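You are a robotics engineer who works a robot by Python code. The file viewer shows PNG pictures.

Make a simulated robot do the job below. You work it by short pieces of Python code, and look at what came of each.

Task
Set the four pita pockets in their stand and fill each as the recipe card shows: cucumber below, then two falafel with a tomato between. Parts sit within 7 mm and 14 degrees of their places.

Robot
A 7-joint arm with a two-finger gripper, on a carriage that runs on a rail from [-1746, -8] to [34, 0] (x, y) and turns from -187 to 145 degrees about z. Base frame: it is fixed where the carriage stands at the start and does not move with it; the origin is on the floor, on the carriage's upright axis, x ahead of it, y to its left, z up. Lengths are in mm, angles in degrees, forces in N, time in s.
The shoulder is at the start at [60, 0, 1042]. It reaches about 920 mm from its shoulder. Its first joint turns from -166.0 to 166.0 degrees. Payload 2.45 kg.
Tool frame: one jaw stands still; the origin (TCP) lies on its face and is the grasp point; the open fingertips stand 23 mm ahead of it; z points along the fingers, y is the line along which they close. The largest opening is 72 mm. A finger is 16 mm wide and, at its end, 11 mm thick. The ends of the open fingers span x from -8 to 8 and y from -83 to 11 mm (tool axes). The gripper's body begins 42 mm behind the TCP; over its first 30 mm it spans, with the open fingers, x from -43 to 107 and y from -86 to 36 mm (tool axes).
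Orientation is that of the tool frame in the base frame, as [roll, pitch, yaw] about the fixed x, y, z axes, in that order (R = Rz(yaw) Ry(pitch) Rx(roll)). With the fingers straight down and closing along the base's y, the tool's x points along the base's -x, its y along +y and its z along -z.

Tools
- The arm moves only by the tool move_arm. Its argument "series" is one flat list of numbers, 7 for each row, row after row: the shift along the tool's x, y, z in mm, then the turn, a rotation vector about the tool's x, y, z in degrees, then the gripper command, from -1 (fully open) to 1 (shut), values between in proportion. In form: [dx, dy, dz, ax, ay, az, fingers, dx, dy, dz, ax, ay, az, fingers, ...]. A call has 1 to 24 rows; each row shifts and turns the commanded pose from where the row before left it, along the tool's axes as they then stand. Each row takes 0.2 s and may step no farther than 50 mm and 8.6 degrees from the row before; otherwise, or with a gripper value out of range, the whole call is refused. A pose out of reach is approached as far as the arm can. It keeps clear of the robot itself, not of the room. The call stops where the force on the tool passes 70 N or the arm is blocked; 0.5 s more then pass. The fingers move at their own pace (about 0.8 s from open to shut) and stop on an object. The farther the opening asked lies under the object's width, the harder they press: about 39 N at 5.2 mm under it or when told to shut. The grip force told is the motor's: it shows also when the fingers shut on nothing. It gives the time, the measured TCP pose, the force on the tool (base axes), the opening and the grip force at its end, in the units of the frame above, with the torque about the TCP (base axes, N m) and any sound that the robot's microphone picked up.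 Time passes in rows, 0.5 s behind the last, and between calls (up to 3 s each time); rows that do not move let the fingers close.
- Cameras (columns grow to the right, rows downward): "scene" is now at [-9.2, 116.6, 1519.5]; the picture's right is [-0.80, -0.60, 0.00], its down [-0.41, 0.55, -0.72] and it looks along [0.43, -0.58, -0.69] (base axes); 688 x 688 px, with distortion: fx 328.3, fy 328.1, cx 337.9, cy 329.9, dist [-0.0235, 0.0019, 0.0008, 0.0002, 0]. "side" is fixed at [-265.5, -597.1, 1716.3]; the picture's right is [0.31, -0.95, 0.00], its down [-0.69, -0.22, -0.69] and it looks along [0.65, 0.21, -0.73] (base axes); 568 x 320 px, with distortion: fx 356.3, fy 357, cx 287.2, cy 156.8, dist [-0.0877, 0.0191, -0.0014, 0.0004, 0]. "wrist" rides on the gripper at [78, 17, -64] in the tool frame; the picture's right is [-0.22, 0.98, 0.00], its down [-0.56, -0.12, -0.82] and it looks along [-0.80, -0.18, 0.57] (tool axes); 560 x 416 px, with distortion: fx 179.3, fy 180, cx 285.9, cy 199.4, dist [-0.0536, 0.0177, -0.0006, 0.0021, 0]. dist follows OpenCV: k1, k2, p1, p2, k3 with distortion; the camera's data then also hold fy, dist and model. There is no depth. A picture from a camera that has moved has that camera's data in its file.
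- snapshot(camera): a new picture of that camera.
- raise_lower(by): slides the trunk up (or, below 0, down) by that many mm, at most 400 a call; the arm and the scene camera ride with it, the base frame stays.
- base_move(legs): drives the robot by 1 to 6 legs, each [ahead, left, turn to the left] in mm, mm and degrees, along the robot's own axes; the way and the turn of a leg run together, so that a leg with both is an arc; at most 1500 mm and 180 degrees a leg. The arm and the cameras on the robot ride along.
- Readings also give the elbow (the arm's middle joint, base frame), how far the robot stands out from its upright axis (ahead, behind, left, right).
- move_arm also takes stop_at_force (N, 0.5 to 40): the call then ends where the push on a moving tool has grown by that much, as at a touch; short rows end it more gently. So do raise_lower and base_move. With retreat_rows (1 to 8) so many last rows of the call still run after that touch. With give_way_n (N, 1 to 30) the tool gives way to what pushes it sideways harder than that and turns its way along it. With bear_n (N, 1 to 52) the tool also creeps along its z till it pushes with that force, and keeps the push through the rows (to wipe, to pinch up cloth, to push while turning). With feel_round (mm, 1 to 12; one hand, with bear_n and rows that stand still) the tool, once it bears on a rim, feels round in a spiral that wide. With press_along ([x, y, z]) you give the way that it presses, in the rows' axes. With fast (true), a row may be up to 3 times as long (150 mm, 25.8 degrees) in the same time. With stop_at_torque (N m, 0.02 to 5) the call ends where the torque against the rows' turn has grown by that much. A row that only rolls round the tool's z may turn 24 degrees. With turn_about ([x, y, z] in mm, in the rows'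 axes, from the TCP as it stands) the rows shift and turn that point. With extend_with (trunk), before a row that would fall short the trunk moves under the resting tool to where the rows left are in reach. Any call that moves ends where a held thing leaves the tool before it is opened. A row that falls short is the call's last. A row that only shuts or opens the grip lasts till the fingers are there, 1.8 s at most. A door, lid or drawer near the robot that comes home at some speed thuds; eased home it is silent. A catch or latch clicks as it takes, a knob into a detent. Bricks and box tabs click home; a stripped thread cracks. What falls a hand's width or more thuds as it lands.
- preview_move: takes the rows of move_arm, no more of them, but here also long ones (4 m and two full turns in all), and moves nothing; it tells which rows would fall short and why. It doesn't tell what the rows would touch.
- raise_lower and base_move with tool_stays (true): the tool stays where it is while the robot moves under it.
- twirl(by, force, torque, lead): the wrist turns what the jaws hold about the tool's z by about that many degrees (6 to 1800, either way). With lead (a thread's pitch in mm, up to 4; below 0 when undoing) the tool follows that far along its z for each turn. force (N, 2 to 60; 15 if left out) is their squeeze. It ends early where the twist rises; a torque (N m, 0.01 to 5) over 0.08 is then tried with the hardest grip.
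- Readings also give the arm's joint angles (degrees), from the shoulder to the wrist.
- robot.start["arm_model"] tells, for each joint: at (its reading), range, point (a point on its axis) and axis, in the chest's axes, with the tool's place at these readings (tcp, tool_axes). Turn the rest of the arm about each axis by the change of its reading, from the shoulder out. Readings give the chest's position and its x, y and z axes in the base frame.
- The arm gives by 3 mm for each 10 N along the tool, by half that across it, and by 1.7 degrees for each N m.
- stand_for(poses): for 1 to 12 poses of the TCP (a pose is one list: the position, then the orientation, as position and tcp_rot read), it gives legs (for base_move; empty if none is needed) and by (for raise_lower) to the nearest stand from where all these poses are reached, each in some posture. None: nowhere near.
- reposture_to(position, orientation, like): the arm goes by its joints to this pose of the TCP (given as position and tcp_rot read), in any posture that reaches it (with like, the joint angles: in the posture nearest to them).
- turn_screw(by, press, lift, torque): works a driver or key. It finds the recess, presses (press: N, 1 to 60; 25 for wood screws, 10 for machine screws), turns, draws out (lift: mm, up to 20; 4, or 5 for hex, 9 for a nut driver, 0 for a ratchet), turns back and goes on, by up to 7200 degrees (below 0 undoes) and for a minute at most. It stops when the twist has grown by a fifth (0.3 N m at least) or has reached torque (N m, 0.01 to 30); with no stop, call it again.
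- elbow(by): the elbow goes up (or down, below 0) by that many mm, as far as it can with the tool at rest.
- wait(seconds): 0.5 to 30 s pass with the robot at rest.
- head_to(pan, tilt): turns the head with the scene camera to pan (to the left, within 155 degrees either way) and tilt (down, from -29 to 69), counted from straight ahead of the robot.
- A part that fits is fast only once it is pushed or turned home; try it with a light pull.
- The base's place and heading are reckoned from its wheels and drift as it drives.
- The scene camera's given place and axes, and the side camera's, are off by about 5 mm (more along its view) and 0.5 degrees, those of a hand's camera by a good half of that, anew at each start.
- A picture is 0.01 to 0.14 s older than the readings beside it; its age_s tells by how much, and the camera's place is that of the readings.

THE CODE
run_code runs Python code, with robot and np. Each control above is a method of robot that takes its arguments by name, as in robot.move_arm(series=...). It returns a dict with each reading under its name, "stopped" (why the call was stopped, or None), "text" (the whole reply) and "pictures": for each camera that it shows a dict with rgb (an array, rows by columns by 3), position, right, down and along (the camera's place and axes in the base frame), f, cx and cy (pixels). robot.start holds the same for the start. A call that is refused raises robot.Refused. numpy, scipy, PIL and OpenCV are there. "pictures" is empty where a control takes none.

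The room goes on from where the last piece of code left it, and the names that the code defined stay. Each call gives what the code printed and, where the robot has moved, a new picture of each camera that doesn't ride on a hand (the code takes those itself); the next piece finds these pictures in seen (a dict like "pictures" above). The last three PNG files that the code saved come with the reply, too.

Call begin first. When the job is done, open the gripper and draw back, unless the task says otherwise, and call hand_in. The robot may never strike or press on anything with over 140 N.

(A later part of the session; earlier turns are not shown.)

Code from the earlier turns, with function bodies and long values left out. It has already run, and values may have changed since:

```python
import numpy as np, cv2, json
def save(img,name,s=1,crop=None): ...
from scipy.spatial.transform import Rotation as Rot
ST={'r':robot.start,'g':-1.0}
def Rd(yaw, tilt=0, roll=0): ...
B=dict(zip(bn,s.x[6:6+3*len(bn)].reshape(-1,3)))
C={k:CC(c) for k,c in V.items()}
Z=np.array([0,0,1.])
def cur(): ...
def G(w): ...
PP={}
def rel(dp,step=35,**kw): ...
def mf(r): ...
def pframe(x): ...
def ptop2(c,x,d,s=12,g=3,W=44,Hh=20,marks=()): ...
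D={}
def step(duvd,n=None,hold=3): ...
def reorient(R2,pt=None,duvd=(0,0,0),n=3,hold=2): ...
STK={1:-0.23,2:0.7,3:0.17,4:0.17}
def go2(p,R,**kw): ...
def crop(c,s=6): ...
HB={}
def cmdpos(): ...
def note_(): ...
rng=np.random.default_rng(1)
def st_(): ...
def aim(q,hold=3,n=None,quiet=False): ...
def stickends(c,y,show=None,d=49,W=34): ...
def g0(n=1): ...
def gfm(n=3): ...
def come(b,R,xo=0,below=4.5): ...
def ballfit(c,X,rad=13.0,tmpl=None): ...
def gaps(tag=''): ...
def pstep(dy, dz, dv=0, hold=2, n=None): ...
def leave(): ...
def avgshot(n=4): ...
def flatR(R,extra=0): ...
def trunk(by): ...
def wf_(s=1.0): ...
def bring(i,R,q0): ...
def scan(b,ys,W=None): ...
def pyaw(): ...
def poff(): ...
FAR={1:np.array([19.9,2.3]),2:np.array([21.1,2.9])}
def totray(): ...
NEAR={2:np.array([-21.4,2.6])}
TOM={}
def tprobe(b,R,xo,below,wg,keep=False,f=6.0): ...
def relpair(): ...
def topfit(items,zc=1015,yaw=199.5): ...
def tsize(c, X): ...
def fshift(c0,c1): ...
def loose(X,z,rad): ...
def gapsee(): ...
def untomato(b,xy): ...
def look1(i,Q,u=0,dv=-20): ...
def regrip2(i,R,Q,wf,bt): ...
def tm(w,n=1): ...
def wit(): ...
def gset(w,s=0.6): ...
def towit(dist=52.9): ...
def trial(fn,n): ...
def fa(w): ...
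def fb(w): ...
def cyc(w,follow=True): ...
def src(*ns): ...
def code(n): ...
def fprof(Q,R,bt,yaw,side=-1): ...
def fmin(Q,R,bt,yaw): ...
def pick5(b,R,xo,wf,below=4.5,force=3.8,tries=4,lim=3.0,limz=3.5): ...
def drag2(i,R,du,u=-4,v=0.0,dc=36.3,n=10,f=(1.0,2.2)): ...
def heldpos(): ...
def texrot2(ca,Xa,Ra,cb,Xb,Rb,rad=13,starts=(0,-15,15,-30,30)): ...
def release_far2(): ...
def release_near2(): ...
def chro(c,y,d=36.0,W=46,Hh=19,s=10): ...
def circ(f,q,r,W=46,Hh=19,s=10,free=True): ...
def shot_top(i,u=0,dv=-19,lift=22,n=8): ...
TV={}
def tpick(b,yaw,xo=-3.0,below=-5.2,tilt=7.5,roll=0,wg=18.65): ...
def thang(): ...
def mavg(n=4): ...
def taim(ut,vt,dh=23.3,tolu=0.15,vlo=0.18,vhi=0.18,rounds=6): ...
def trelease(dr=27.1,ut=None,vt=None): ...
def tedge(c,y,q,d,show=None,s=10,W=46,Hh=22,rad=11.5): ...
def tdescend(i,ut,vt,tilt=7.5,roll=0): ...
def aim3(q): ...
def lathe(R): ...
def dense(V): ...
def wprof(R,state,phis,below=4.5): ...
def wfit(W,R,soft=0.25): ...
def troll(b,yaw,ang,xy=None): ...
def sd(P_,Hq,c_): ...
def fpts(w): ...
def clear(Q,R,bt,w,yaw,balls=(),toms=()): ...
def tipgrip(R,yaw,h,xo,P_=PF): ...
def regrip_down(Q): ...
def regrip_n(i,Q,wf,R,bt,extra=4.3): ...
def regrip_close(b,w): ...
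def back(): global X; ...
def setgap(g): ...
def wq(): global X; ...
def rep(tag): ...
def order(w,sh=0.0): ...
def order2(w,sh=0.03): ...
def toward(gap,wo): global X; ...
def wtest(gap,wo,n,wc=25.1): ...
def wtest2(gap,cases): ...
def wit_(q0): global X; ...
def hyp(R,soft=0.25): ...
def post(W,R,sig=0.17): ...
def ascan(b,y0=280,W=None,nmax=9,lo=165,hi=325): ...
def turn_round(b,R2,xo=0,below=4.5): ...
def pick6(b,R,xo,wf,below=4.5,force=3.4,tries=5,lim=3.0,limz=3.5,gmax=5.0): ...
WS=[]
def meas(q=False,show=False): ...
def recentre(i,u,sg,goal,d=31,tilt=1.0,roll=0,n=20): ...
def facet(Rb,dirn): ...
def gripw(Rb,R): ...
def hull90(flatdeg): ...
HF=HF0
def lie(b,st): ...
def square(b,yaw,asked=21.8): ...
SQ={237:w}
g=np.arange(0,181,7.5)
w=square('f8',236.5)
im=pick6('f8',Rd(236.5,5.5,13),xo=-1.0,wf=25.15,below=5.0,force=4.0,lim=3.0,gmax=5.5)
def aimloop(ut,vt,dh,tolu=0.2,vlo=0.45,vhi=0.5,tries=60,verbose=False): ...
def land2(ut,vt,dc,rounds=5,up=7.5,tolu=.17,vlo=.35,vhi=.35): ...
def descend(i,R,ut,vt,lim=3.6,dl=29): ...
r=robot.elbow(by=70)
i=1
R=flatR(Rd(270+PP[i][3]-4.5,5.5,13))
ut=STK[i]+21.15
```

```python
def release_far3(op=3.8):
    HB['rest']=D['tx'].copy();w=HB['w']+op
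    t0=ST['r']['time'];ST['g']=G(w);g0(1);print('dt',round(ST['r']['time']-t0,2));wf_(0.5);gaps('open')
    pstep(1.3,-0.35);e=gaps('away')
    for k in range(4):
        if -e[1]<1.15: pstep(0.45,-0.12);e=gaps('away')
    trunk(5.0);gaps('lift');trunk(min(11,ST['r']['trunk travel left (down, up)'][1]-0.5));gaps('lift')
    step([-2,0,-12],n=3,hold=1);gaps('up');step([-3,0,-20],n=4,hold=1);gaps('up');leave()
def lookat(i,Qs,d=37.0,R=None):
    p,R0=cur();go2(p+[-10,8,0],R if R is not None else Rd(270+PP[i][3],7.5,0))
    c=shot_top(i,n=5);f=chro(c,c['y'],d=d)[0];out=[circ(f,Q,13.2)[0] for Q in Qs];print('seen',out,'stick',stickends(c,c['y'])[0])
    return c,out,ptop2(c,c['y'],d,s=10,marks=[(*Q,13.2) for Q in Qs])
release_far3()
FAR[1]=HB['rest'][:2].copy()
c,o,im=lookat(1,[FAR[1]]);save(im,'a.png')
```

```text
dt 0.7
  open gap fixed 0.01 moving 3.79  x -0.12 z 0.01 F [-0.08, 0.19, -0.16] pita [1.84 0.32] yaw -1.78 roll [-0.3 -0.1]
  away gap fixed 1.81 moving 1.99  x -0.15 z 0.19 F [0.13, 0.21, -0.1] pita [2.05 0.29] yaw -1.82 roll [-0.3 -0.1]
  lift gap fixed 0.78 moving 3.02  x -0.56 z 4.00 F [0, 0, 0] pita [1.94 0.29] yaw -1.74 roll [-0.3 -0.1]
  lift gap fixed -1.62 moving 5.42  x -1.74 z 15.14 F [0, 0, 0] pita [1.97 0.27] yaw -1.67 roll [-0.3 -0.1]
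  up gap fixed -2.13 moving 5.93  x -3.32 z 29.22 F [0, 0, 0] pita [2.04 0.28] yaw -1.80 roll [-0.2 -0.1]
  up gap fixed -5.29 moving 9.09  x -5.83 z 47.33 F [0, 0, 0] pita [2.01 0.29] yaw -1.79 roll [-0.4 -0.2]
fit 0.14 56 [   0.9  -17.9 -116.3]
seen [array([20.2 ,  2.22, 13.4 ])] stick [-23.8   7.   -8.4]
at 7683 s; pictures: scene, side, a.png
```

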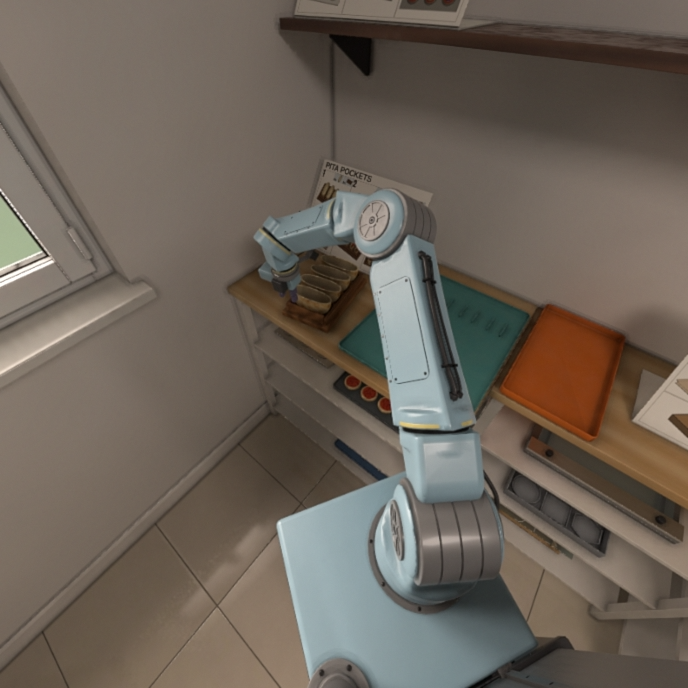

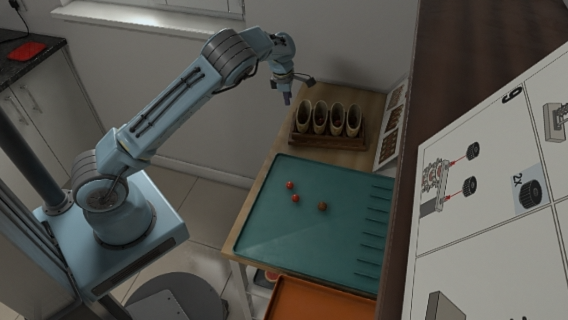

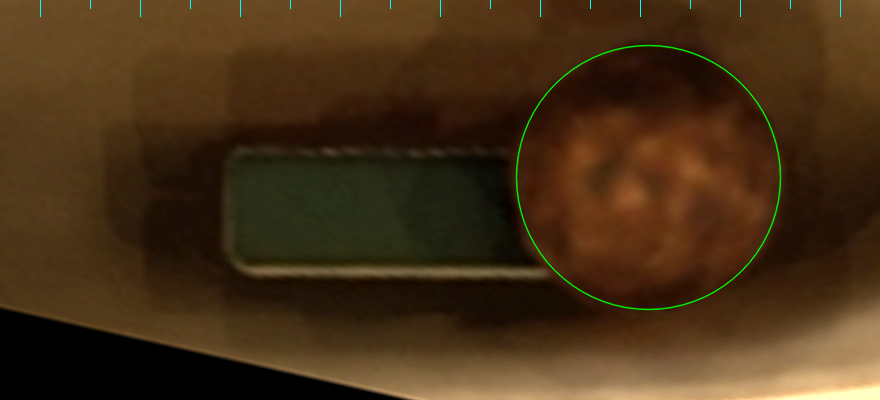

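```python
FAR[1]=np.array([20.25,2.2]);STK[1]=-0.5
totray();trunk(ST['r']['trunk travel left (down, up)'][1]-16)
lie('f4',90);come('f4',Rd(250))
for y_ in (253,196,224): square('f4',y_)
im=pick6('f4',Rd(224,4.5,0),xo=-0.7,wf=24.0,below=3.5,force=3.6,lim=3.0,gmax=4.8);save(im,'a.png')
print(ST['r']['joint angles'],ST['r']['elbow'])
```

```text
square 253 width 24.65 turn [-1.3 -0.4 -2.2] [0.4 0.4 0.3] [ -1.38 -13.02  19.64]
  square 196 width 23.67 turn [ 0.2 -0.5 -0.2] [0.1 0.8 0.3] [ -1.83 -12.12  20.1 ]
  square 224 width 23.78 turn [-0.1 -0.1 -0.3] [0.4 0.1 0.6] [ -0.66 -12.46  19.99]
gf 2.2 width 23.82 24.5 before [ -1.11 -12.94  21.04] [-0.  -0.3 -1.1] held [ -1.55 -12.48  21.  ] [-0.7 -0.4 -0.4] total [-0.6 -0.8 -1.7] 0.62
bt [ -1.55 -12.62  21.  ]
[50.0, 51.5, 28.5, 101.7, -56.7, 44.7, -79.9] [155.8, -359.9, 1319.5]
at 7723 s; pictures: scene, side, a.png
```

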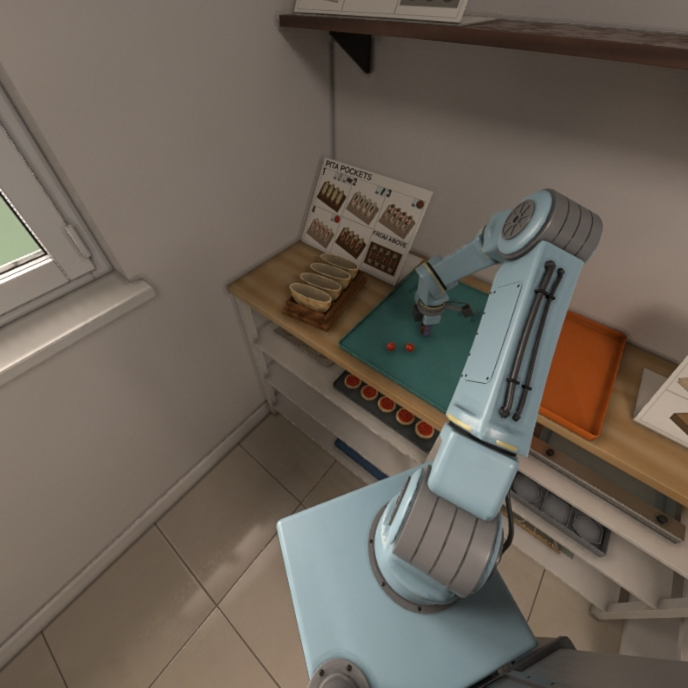

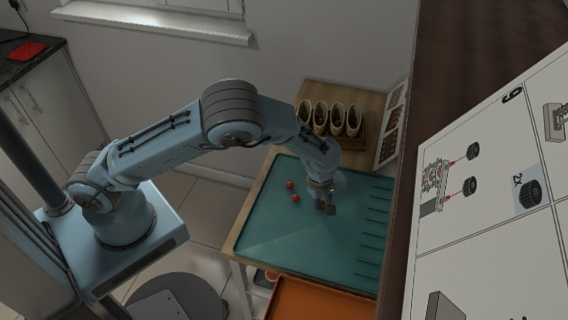

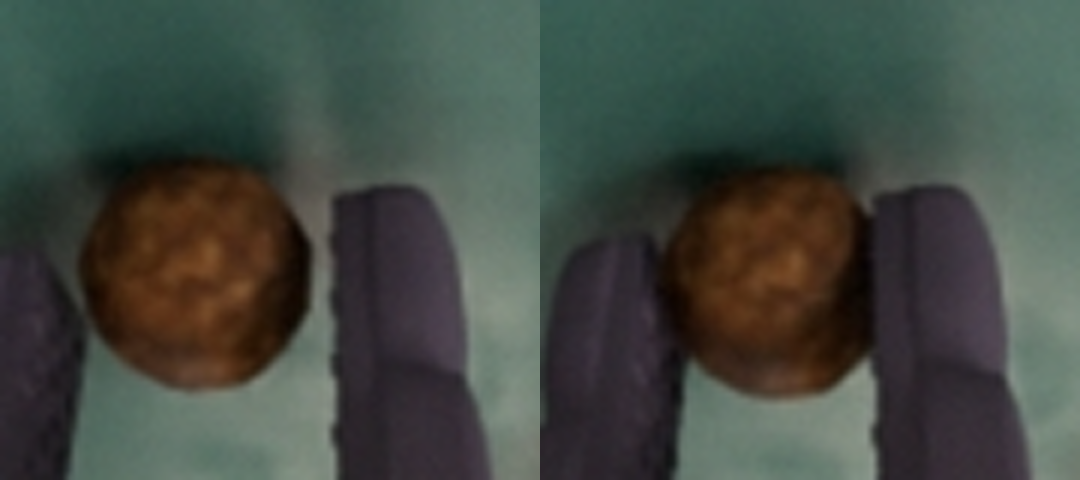

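```python
HB['rot']=0.5*(HB['rot']+HB['rt']);HB['w']=24.25
i=1;R=flatR(Rd(270+PP[i][3]+4.0,4.5,-0.3))
print(clear((-22.8,2.1,37.1),R,HB['bt'],28.1,PP[i][3]),clear((-22.0,2.1,37.1),R,HB['bt'],28.1,PP[i][3],balls=[(*FAR[1],37.1)]))
ut=-22.2
descend(i,R,ut,1.9)
land2(ut,2.1,37.0)
print(clear(D['tx'],C['hov']['tcp'][1],HB['bt'],28.1,D['x'][3],balls=[(*FAR[1],37.1)]),ST['r']['trunk travel left (down, up)'],WS[-1],gfm(3))
```

```text
{'fixtip': 0.2, 'fixrim': 1.8, 'movtip': 5.9, 'movrim': 3.7} {'fixtip': 0.5, 'fixrim': 2.1, 'fixobj': 39.1, 'movtip': 5.8, 'movrim': 3.6, 'movobj': 2.7}
turn in grip (array([-1. , -0.1,  0.6]), 0.87) 2.6
  aim [-22.2   1.9  29. ] ball [-23.02   0.87  28.77] F [0.25, -0.53, -0.34] pita [2.07 0.42] yaw -1.87 roll [-0.4 -0.1]
  ball [-21.94   1.55  35.65] F [0, 0, 0] pita [2.08 0.41] yaw -1.76 roll [-0.2 -0. ]
  jumped
  ball [-22.21   2.25  35.29] F [0, 0, 0] pita [2.14 0.26] yaw -1.67 roll [-0.5 -0. ]
down after 35 [-22.11   2.29  37.03] F [-0.28, -0.41, 1.03] pita [2.2 0.3] yaw -1.56 roll [-0.3  0. ] gf 2.4
{'fixtip': 0.8, 'fixrim': 1.4, 'fixobj': 39.3, 'movtip': 6.1, 'movrim': 3.9, 'movobj': 2.7} [-567.0, 23.0] 24.5 2.5666666666666664
at 7775 s; pictures: scene, side
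```

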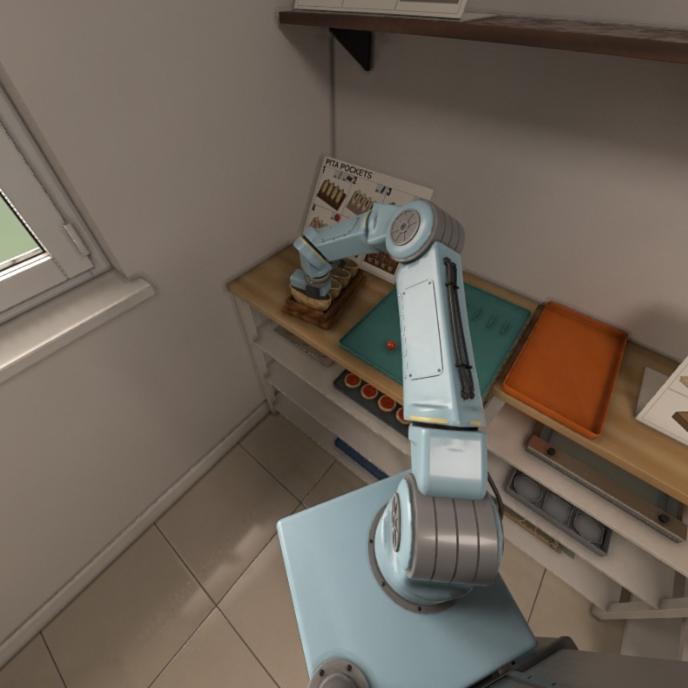

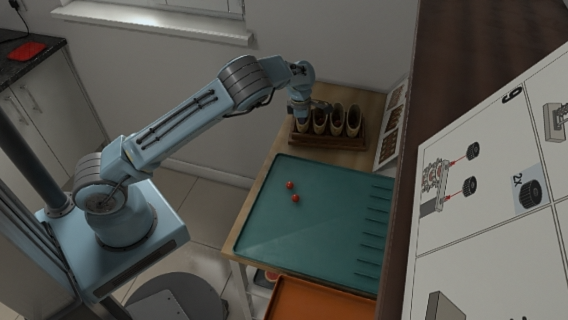

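```python
def release_near3(op=4.0):
    HB['rest']=D['tx'].copy();w=HB['w']+op
    t0=ST['r']['time'];ST['g']=G(w);g0(1);print('dt',round(ST['r']['time']-t0,2));wf_(0.5);e=gaps('open')
    step([-0.7,-0.2,-0.1],n=2,hold=2);e=gaps('away')
    for k in range(4):
        if -e[1]<0.45: step([-0.35,-0.1,-0.1],n=1,hold=2);e=gaps('away')
    trunk(4.0);gaps('lift');trunk(min(12,ST['r']['trunk travel left (down, up)'][1]-0.5));e=gaps('lift')
    step([0.4,0,-12],n=3,hold=1);gaps('up');step([0,0,-20],n=4,hold=1);gaps('up');leave()
release_near3(4.05)
NEAR[1]=HB['rest'][:2].copy()
c,o,im=lookat(1,[FAR[1],NEAR[1]]); save(im,'a.png')
```

```text
dt 0.8
  open gap fixed 0.12 moving 3.93  x -0.03 z -0.18 F [-0.01, 0.12, 0.15] pita [2.24 0.27] yaw -1.63 roll [-0.4  0.1]
  away gap fixed 1.34 moving 2.71  x 0.05 z -0.23 F [0.04, 0.02, 0.27] pita [2.31 0.31] yaw -1.58 roll [-0.4  0.2]
  lift gap fixed 1.28 moving 2.77  x -0.18 z 3.25 F [0, 0, 0] pita [2.23 0.34] yaw -1.70 roll [-0.4  0. ]
  lift gap fixed 1.27 moving 2.78  x -1.11 z 14.78 F [0, 0, 0] pita [2.2  0.25] yaw -1.66 roll [-0.5  0. ]
  up gap fixed 1.05 moving 3.00  x -1.12 z 27.70 F [0, 0, 0] pita [2.22 0.36] yaw -1.68 roll [-0.4  0. ]
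  up gap fixed 0.30 moving 3.75  x -3.51 z 47.12 F [0, 0, 0] pita [2.17 0.28] yaw -1.69 roll [-0.7  0. ]
fit 0.12 58 [  -0.3  -18.9 -118.6]
seen [array([19.86,  2.16, 13.51]), array([-21.87,   2.12,  13.32])] stick [-8.3  7.1 -0.6]
at 7785 s; pictures: scene, side, a.png
```

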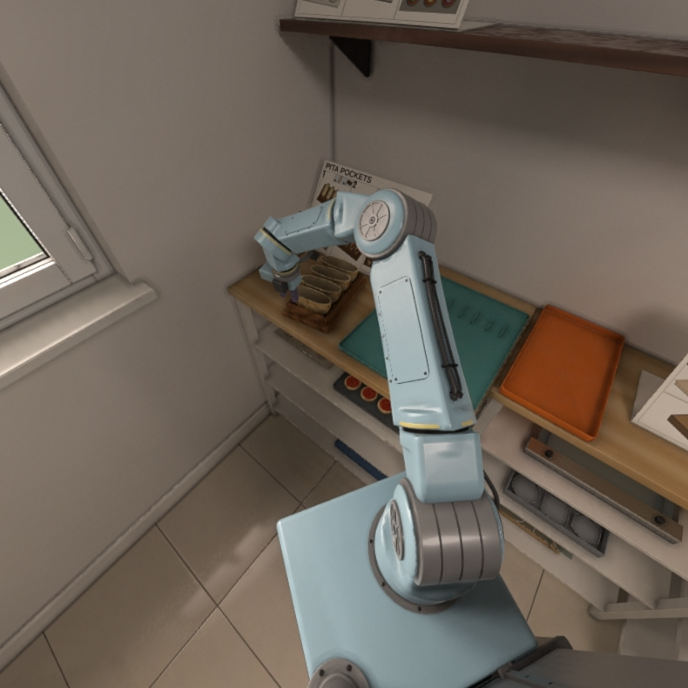

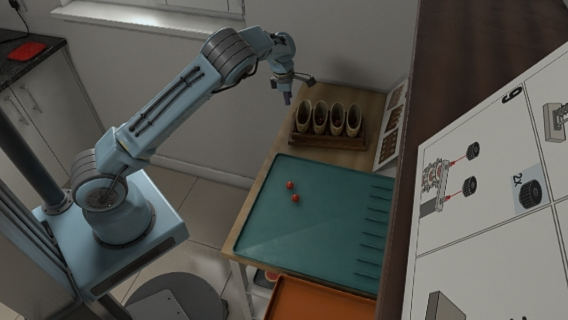

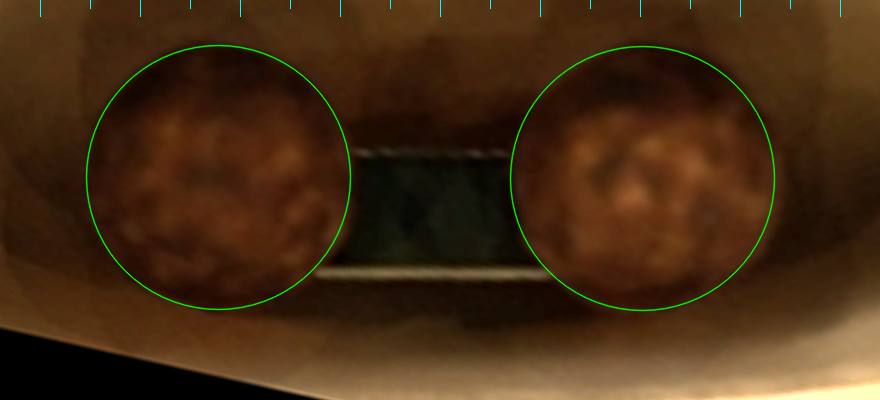

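```python
FAR[1]=np.array([20.05,2.2]);NEAR[1]=np.array([-21.87,2.12])
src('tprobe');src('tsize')
def tpick(b,yaw,xo=-3.0,below=-5.2,tilt=7.5,roll=0,wg=18.4,f=4.0,gmax=5.5):
    Rt=Rd(yaw,tilt,roll)
    for k in range(4):
        w,gf,c=tprobe(b,Rt,xo,below,wg,keep=True,f=f)
        if 2.0<gf<gmax:break
        wg=0.5*(w+wg)+0.25*(w-wg) if gf>1 else wg-0.35;ST['g']=G(w+4.2);g0(4);ST['g']=G(30);g0(3)
    else: raise Exception('no grip')
    qs,r0,n=tsize(c,c['Y']);print('size-based',qs.round(2),round(r0,2),n)
    trunk(3);rel(15*Z,step=3,q=True);rel(25*Z,q=True)
    c2=avgshot(3);p,R1=c2['tcp'];o,d,r,r0,n,e=ballfit(c2,p+R1@c['q'],11.55);dt=R1.T@d;ot=R1.T@(o-p);q2=ot+dt*(c['q'][0]-ot[0])/dt[0];qs2,r02,n2=tsize(c2,p+R1@q2)
    gf2=gfm(4);w2=(1-ST['g'])*36+gf2/7.5
    print('lifted',q2.round(2),'size',qs2.round(2),round(r02,2),n2,'gf %.1f w %.2f'%(gf2,w2),ST['r']['width'])
    HB.update(b=b,c=c2,w=w2,hq=q2,dir=dt,rot=np.zeros(3),rot2=np.zeros(3),bt=np.array([q2[0],0.6*(-w2/2-0.3)+0.4*q2[1],q2[2]]));print('bt',HB['bt'].round(2))
    return np.hstack([crop(c),crop(c2)])
totray();trunk(ST['r']['trunk travel left (down, up)'][1]-16);B['t2'][2]=875.0
come('t2',Rd(279))
Wt=scan('t2',[294.6,249.6]);assert max(Wt.values())<20.95
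save(tpick('t2',272.1),'a.png')
rel([10,-35,-30],step=10,q=True);q2,c2=thang()
```

```text
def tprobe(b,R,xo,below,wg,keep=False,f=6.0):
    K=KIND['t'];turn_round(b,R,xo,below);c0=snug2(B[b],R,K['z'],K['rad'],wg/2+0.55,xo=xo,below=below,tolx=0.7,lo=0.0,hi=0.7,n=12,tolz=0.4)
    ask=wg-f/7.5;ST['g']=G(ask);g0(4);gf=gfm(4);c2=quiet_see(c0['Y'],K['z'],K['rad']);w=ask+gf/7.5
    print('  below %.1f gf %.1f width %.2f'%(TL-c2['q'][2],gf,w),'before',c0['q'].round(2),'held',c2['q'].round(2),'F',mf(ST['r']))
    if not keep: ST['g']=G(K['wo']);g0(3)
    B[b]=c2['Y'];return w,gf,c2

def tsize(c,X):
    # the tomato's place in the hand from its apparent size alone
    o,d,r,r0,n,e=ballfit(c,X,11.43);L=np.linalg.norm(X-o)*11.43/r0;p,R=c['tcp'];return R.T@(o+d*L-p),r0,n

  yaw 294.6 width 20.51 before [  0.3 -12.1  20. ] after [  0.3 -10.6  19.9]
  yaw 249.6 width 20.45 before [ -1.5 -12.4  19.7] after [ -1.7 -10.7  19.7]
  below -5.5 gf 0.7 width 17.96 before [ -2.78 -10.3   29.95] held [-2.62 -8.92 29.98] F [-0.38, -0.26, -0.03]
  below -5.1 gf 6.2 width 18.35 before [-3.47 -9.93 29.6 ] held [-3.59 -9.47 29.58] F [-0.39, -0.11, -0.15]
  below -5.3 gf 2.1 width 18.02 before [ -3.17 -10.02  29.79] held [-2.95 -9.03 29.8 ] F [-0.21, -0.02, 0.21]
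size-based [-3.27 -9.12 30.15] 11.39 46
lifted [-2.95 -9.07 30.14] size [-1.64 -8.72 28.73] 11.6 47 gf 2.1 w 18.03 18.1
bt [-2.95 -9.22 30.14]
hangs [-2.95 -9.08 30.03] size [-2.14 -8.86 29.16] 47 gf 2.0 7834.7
at 7835 s; pictures: scene, side, a.png
```

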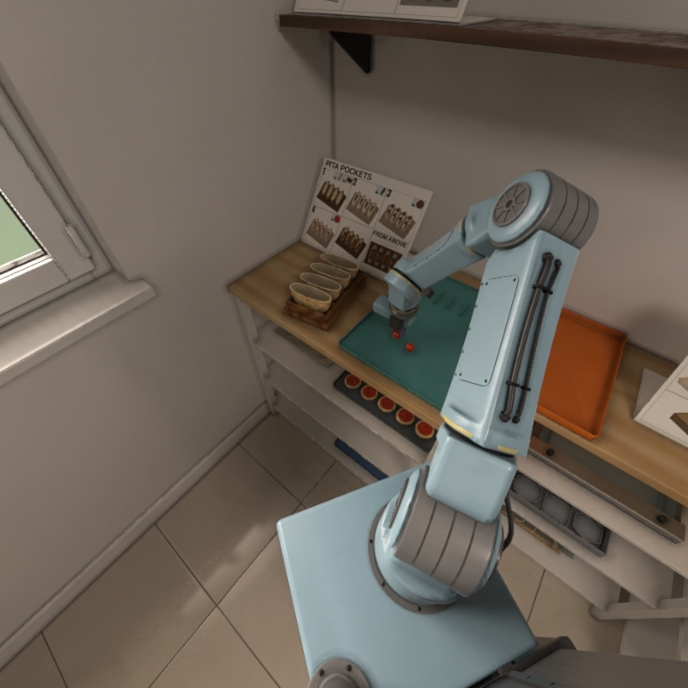

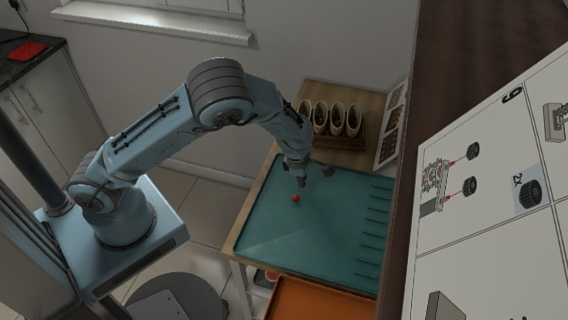

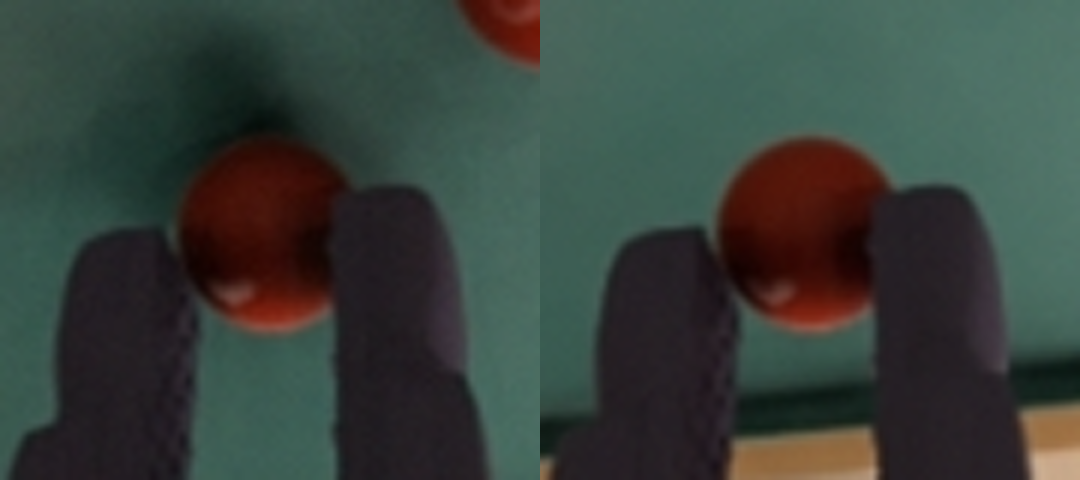

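```python
wf_(15);q2,c2=thang();g1_=gfm(6);print(g1_)
assert abs(q2[2]-30.05)<0.3 and g1_>1.6
HB['bt']=np.array([-2.8,-9.27,29.85]);HB['w']=18.15
def tdescend(i,ut,vt,tilt=7.5,roll=0,dl=23):
    R=Rd(270+PP[i][3],tilt,roll);bring(i,R,(ut,vt+1.5))
    for d,dv in ((-10,1.2),(6,1.0),(16,0.5),(dl-2,0.2)): aim([ut,vt+dv,d],quiet=d<dl-2)
    return R
ut=0.5*(FAR[1][0]+NEAR[1][0])+0.1
R=tdescend(1,ut,-5.3)
print(taim(ut,-5.3,dh=24.0,tolu=0.15,vlo=0.18,vhi=0.18),gfm(4),st_(),ST['r']['trunk travel left (down, up)'],ut)
Hs=HF.copy();HF=hull90(0)
print(clear([*D['tx'][:2],29.0],C['hov']['tcp'][1],HB['bt'],22.1,D['x'][3],balls=[(*FAR[1],37.05),(*NEAR[1],37.05)]));HF=Hs
```

```text
hangs [-2.95 -9.06 30.06] size [-2.11 -8.84 29.17] 46 gf 1.6 7850.6
2.0
  aim [-0.81 -5.1  21.  ] ball [-0.72 -5.19 21.27] F [-0.06, -0.12, -0.31] pita [2.12 0.3 ] yaw -1.77 roll [-0.3 -0.1]
  avg [-0.71 -5.19 21.22] [0.   0.01 0.01]
True 1.95 F [-0.27, -0.23, -0.34] pita [2.07 0.32] yaw -1.77 roll [-0.2 -0.1] [-577.0, 13.0] -0.8100000000000002
{'fixtip': 2.9, 'fixrim': 3.3, 'fixobj': 2.0, 'movtip': 2.7, 'movrim': 3.1, 'movobj': 2.0}
at 7866 s; pictures: scene, side
```

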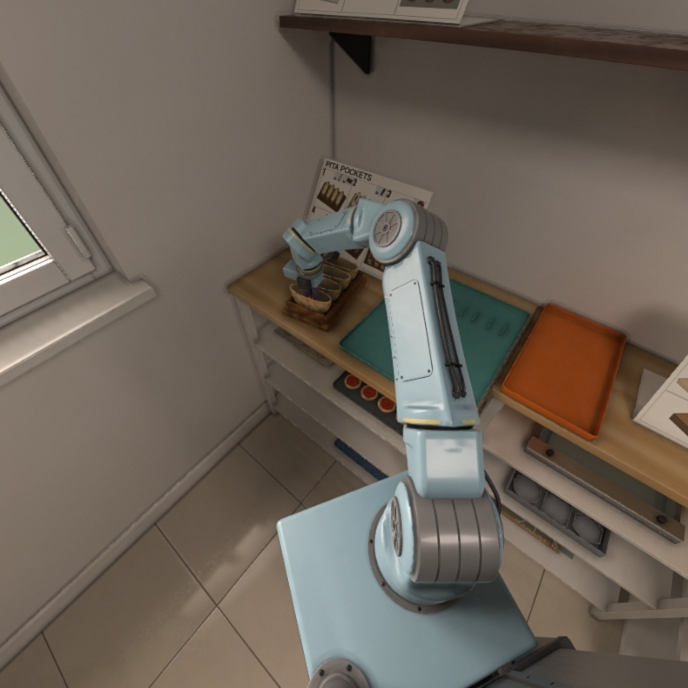

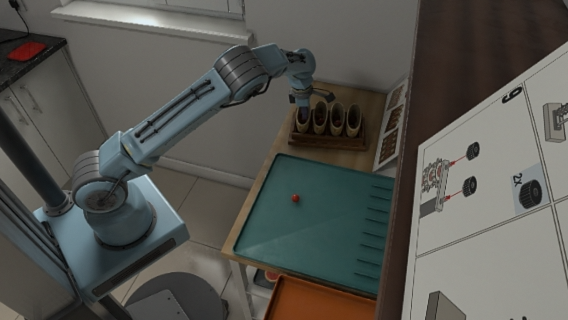

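```python
ut,vt=-0.85,-5.35
print(taim(ut,vt,dh=23.5,tolu=0.13,vlo=0.17,vhi=0.17,rounds=3),gfm(4),st_())
dr=29.3
trunk(-(dr-1.3-D['tx'][2]));wf_(0.5);meas()
trunk(-max(1.0,dr-D['tx'][2]));wf_(0.8);print(mavg(3),D['tx'].round(2),st_(),gfm(3),ST['r']['width'],ST['r']['trunk travel left (down, up)'])
```

```text
avg [-0.72 -5.17 21.21] [0.01 0.02 0.01]
  avg [-0.87 -5.07 23.61] [0.01 0.02 0.03]
  avg [-0.85 -5.34 23.36] [0.02 0.01 0.01]
True 1.55 F [0.1, -0.27, -0.23] pita [2.1  0.27] yaw -1.74 roll [-0.3 -0. ]
  ball [-0.9  -5.38 27.65] F [-0.1, -0.32, 0.15] pita [2.   0.34] yaw -1.85 roll [-0.3 -0.1]
[0.02 0.01 0.01] [-0.89 -5.37 29.4 ] F [0.07, -0.09, 0.88] pita [2.09 0.35] yaw -1.80 roll [-0.4 -0.1] 1.5333333333333332 18.1 [-571.0, 19.0]
at 7922 s; pictures: scene, side
```

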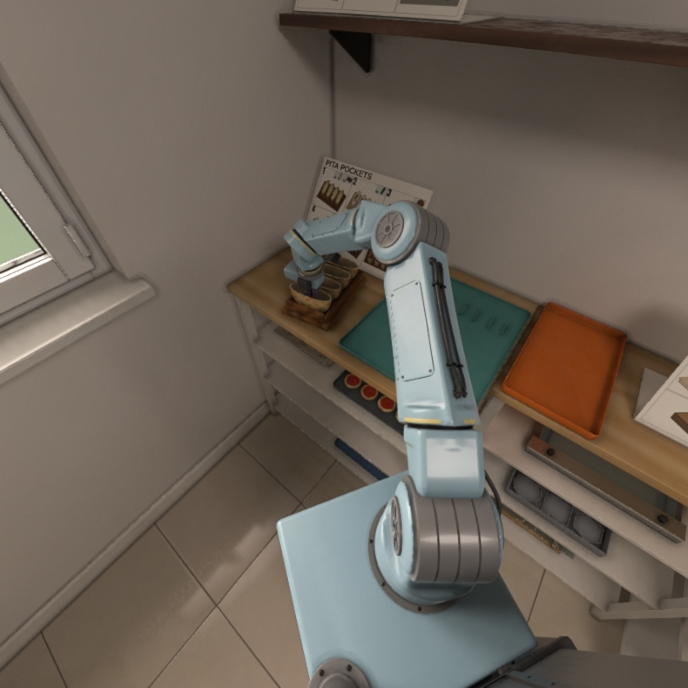

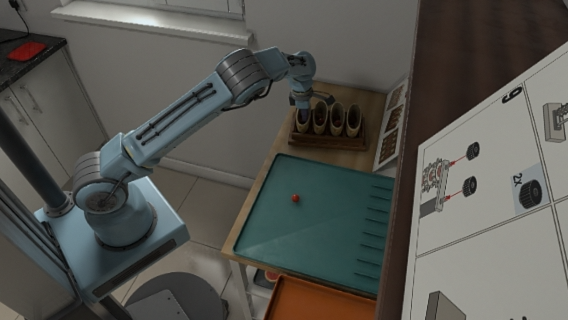

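```python
print([mf(wf_(1.0)) for k in range(3)])
trunk(1.2);print([mf(wf_(1.0)) for k in range(3)]);print(mavg(3),D['tx'].round(2),st_(),gfm(3))
```

```text
[[0.06, -0.21, 0.56], [0.34, -0.14, 0.75], [0.35, 0.02, 0.54]]
[[-0.04, -0.14, 0.03], [-0.03, -0.21, 0.21], [-0.19, 0.0, -0.03]]
[0.01 0.01 0.01] [-0.79 -5.37 28.47] F [-0.19, 0.0, -0.03] pita [1.92 0.33] yaw -1.97 roll [-0.3 -0.2] 1.4333333333333333
at 7929 s; pictures: scene, side
```

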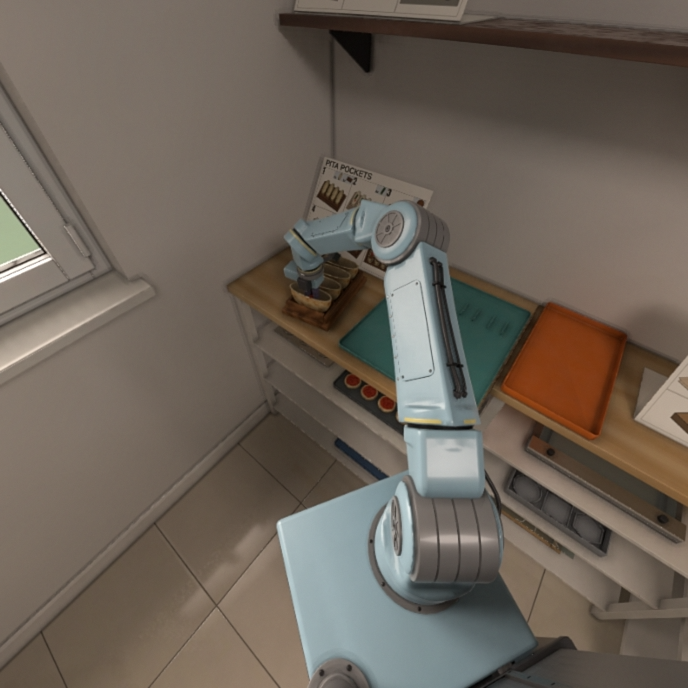

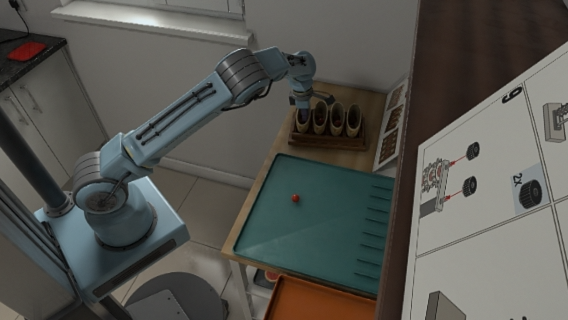

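```python
trunk(1.4);trunk(-1.0);wf_(0.6);print(mavg(2),D['tx'].round(2),st_(),gfm(2))
assert abs(D['tx'][0]-ut)<0.3 and abs(D['tx'][1]-vt)<0.35 and D['tx'][2]<28.4
def tletgo(op=4.0):
    HB['rest']=D['tx'].copy();t0=ST['r']['time'];ST['g']=G(HB['w']+op);g0(1);print('dt',round(ST['r']['time']-t0,2),'w',ST['r']['width']);wf_(0.8);meas()
    trunk(min(10,ST['r']['trunk travel left (down, up)'][1]-0.5));meas();step([0,1.5,-20],n=4,hold=1);meas();leave()
tletgo()
TOM[1]=HB['rest'][:2].copy()
c=shot_top(1);TV['1b']=c;f=chro(c,c['y'],d=37)[0];print([circ(f,Q[1],13.2)[0] for Q in (FAR,NEAR)])
save(ptop2(c,c['y'],37.2,s=10,marks=[(*FAR[1],13.2),(*NEAR[1],13.2),(*TOM[1],11.55)]),'a.png')
```

```text
[0.02 0.   0.01] [-0.86 -5.34 28.18] F [-0.15, -0.24, -0.19] pita [1.89 0.33] yaw -1.97 roll [-0.3 -0.2] 1.5499999999999998
dt 0.6 w 22.1
  ball [-0.84 -5.37 28.16] F [0.12, 0.23, 0.07] pita [1.89 0.35] yaw -1.98 roll [-0.3 -0.2]
  ball [-0.8  -5.29 17.97] F [0, 0, 0] pita [2.02 0.41] yaw -1.94 roll [-0.2 -0.1]
  ball [-1.17 -2.78 -2.32] F [0, 0, 0] pita [1.94 0.34] yaw -1.87 roll [-0.2 -0.1]
   err [ 0.82 -0.26 -1.93] [-0.02 -0.14 -0.02]
fit 0.09 56 [  -1.2  -20.  -117.7]
[array([21.48,  2.29, 13.24]), array([-22.66,   2.33,  13.2 ])]
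at 7939 s; pictures: scene, side, a.png
```

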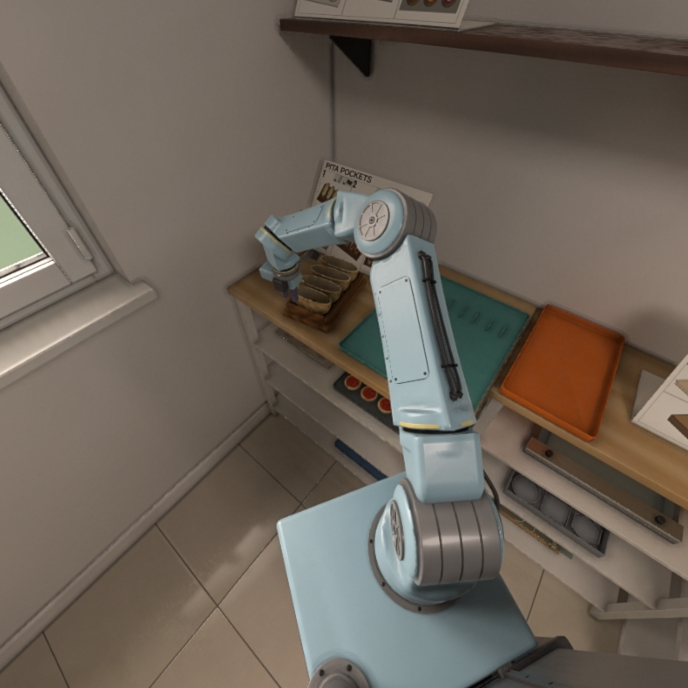

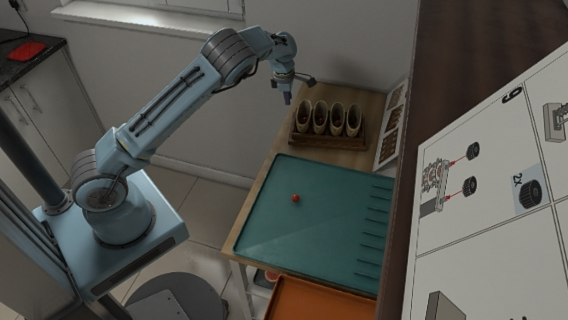

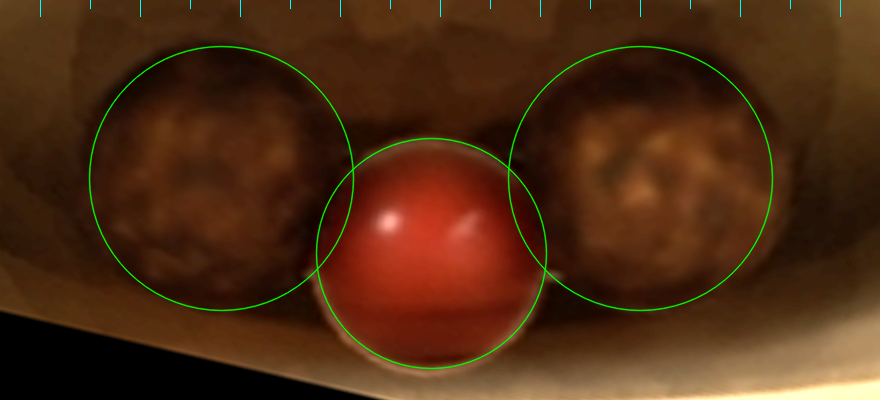

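```python
VS=[]
for u_ in (-42,42,0):
    c=shot_top(1,u=u_,dv=-17,lift=22,n=6);VS.append(c)
ims=[ptop2(c,c['y'],37.6,s=12,g=3,W=26,Hh=20,marks=[(-1.0,-5.7,11.45)]) for c in VS[:2]]
save(np.hstack(ims),'a.png')
c=VS[2];f=chro(c,c['y'],d=37)[0];print([circ(f,Q,13.2)[0] for Q in ((21,2.3),(-22.3,2.3))])
save(np.vstack([ptop2(cc,cc['y'],37.2,s=10,g=3.5,marks=[(*FAR[1],13.2),(*NEAR[1],13.2)]) for cc in (TV['1b'],c)]),'b.png')
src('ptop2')
```

```text
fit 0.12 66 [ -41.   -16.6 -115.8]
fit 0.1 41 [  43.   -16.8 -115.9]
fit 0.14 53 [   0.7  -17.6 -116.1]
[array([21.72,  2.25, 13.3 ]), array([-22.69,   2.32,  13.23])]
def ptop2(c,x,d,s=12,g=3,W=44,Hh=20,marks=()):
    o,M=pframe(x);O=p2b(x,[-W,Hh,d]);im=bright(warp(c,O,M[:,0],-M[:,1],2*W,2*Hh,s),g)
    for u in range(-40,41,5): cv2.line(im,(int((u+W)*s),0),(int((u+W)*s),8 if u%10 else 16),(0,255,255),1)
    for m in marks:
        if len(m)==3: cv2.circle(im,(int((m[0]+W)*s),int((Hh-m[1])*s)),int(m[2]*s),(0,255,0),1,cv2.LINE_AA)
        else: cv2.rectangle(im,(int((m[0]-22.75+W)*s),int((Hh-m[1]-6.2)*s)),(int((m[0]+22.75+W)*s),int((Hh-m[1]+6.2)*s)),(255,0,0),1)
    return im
at 7945 s; pictures: scene, side, a.png, b.png
```

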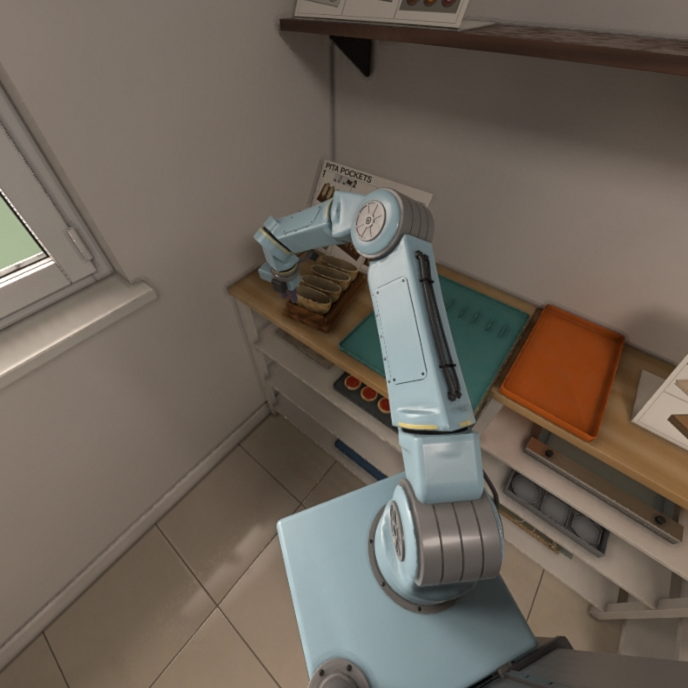

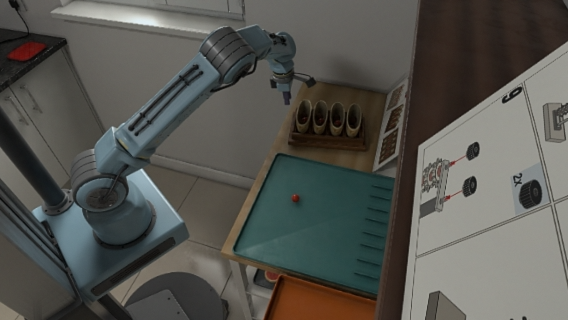

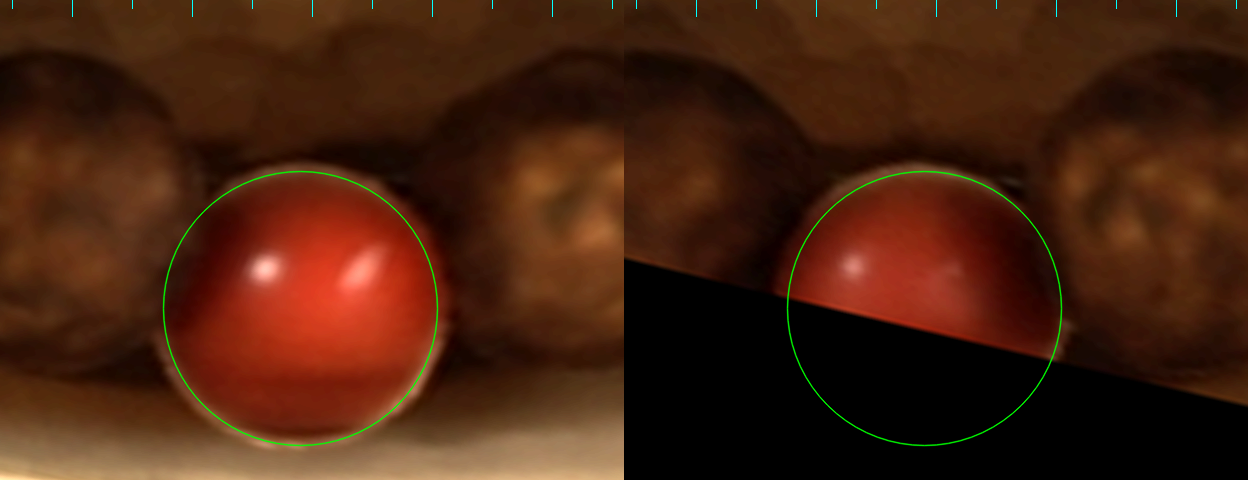

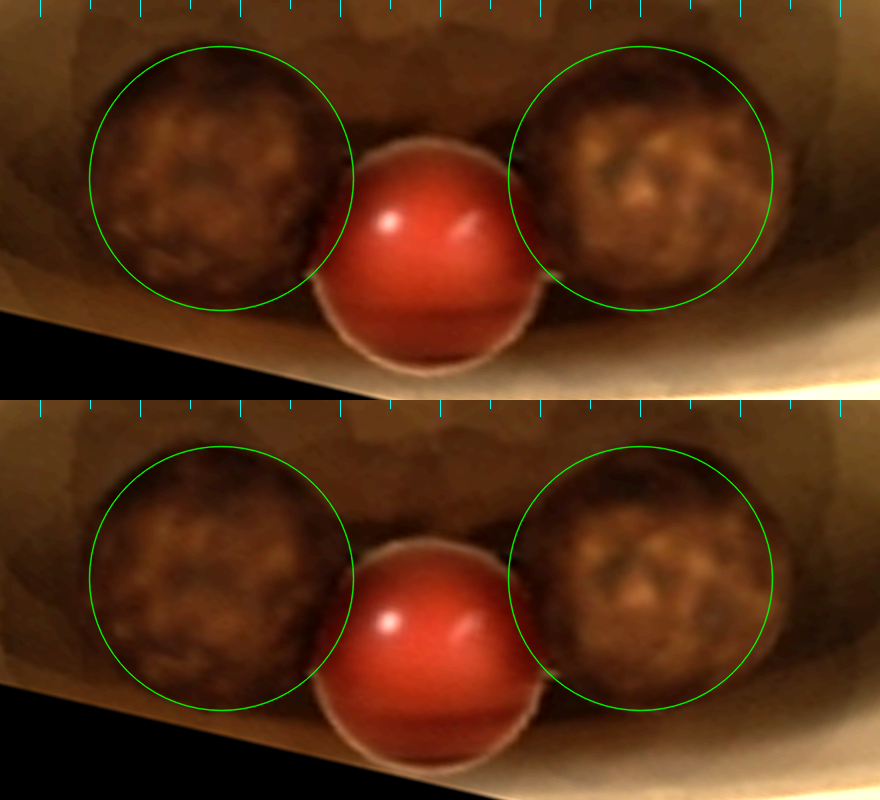

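```python
FAR[1]=np.array([21.4,2.27]);NEAR[1]=np.array([-22.55,2.3]);TOM[1]=np.array([-1.1,-5.5]);C['P1done']=VS[2]
FAR[3]=np.array([32.5,0]);FAR[4]=np.array([32.5,0]);NEAR[4]=np.array([-22.0,2.1]);NEAR[3]=np.array([-22.0,2.0]);TOM[3]=np.array([-0.6,-5.7])
rel(15*Z,q=True)
ims=[]
for i_ in (3,4):
    c=shot_top(i_,n=6);TV[i_]=c;f=chro(c,c['y'],d=36.5)[0];print(i_,circ(f,NEAR[i_],13.2)[0],circ(chro(c,c['y'],d=42)[0],FAR[i_],13.2)[0],c['y'].round(2),ST['r']['joint angles'])
    ims.append(ptop2(c,c['y'],36.5,s=10,W=48,marks=[(*FAR[i_],13.2),(*NEAR[i_],13.2)]))
save(np.vstack(ims),'a.png')
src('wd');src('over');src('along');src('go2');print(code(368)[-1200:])
```

```text
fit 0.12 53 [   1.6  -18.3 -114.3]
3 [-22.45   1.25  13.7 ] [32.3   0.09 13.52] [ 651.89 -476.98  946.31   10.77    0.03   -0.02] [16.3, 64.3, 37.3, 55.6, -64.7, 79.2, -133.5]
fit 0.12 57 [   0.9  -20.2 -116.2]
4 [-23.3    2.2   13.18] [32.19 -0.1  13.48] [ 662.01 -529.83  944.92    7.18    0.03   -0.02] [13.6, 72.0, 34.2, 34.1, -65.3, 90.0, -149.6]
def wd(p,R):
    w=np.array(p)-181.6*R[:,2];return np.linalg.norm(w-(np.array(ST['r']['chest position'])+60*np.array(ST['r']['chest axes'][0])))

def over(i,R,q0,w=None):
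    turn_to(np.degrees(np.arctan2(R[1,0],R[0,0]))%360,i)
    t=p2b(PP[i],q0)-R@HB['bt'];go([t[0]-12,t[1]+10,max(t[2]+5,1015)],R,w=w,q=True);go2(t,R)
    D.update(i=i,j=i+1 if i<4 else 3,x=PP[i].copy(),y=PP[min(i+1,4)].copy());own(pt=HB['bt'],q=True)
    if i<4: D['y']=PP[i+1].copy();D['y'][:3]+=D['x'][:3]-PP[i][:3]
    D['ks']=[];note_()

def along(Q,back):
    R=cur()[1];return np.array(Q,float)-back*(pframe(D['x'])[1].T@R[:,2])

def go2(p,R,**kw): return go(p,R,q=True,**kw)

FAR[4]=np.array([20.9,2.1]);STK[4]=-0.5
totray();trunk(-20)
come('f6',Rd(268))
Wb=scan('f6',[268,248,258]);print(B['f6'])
at 7950 s; pictures: scene, side, a.png
```

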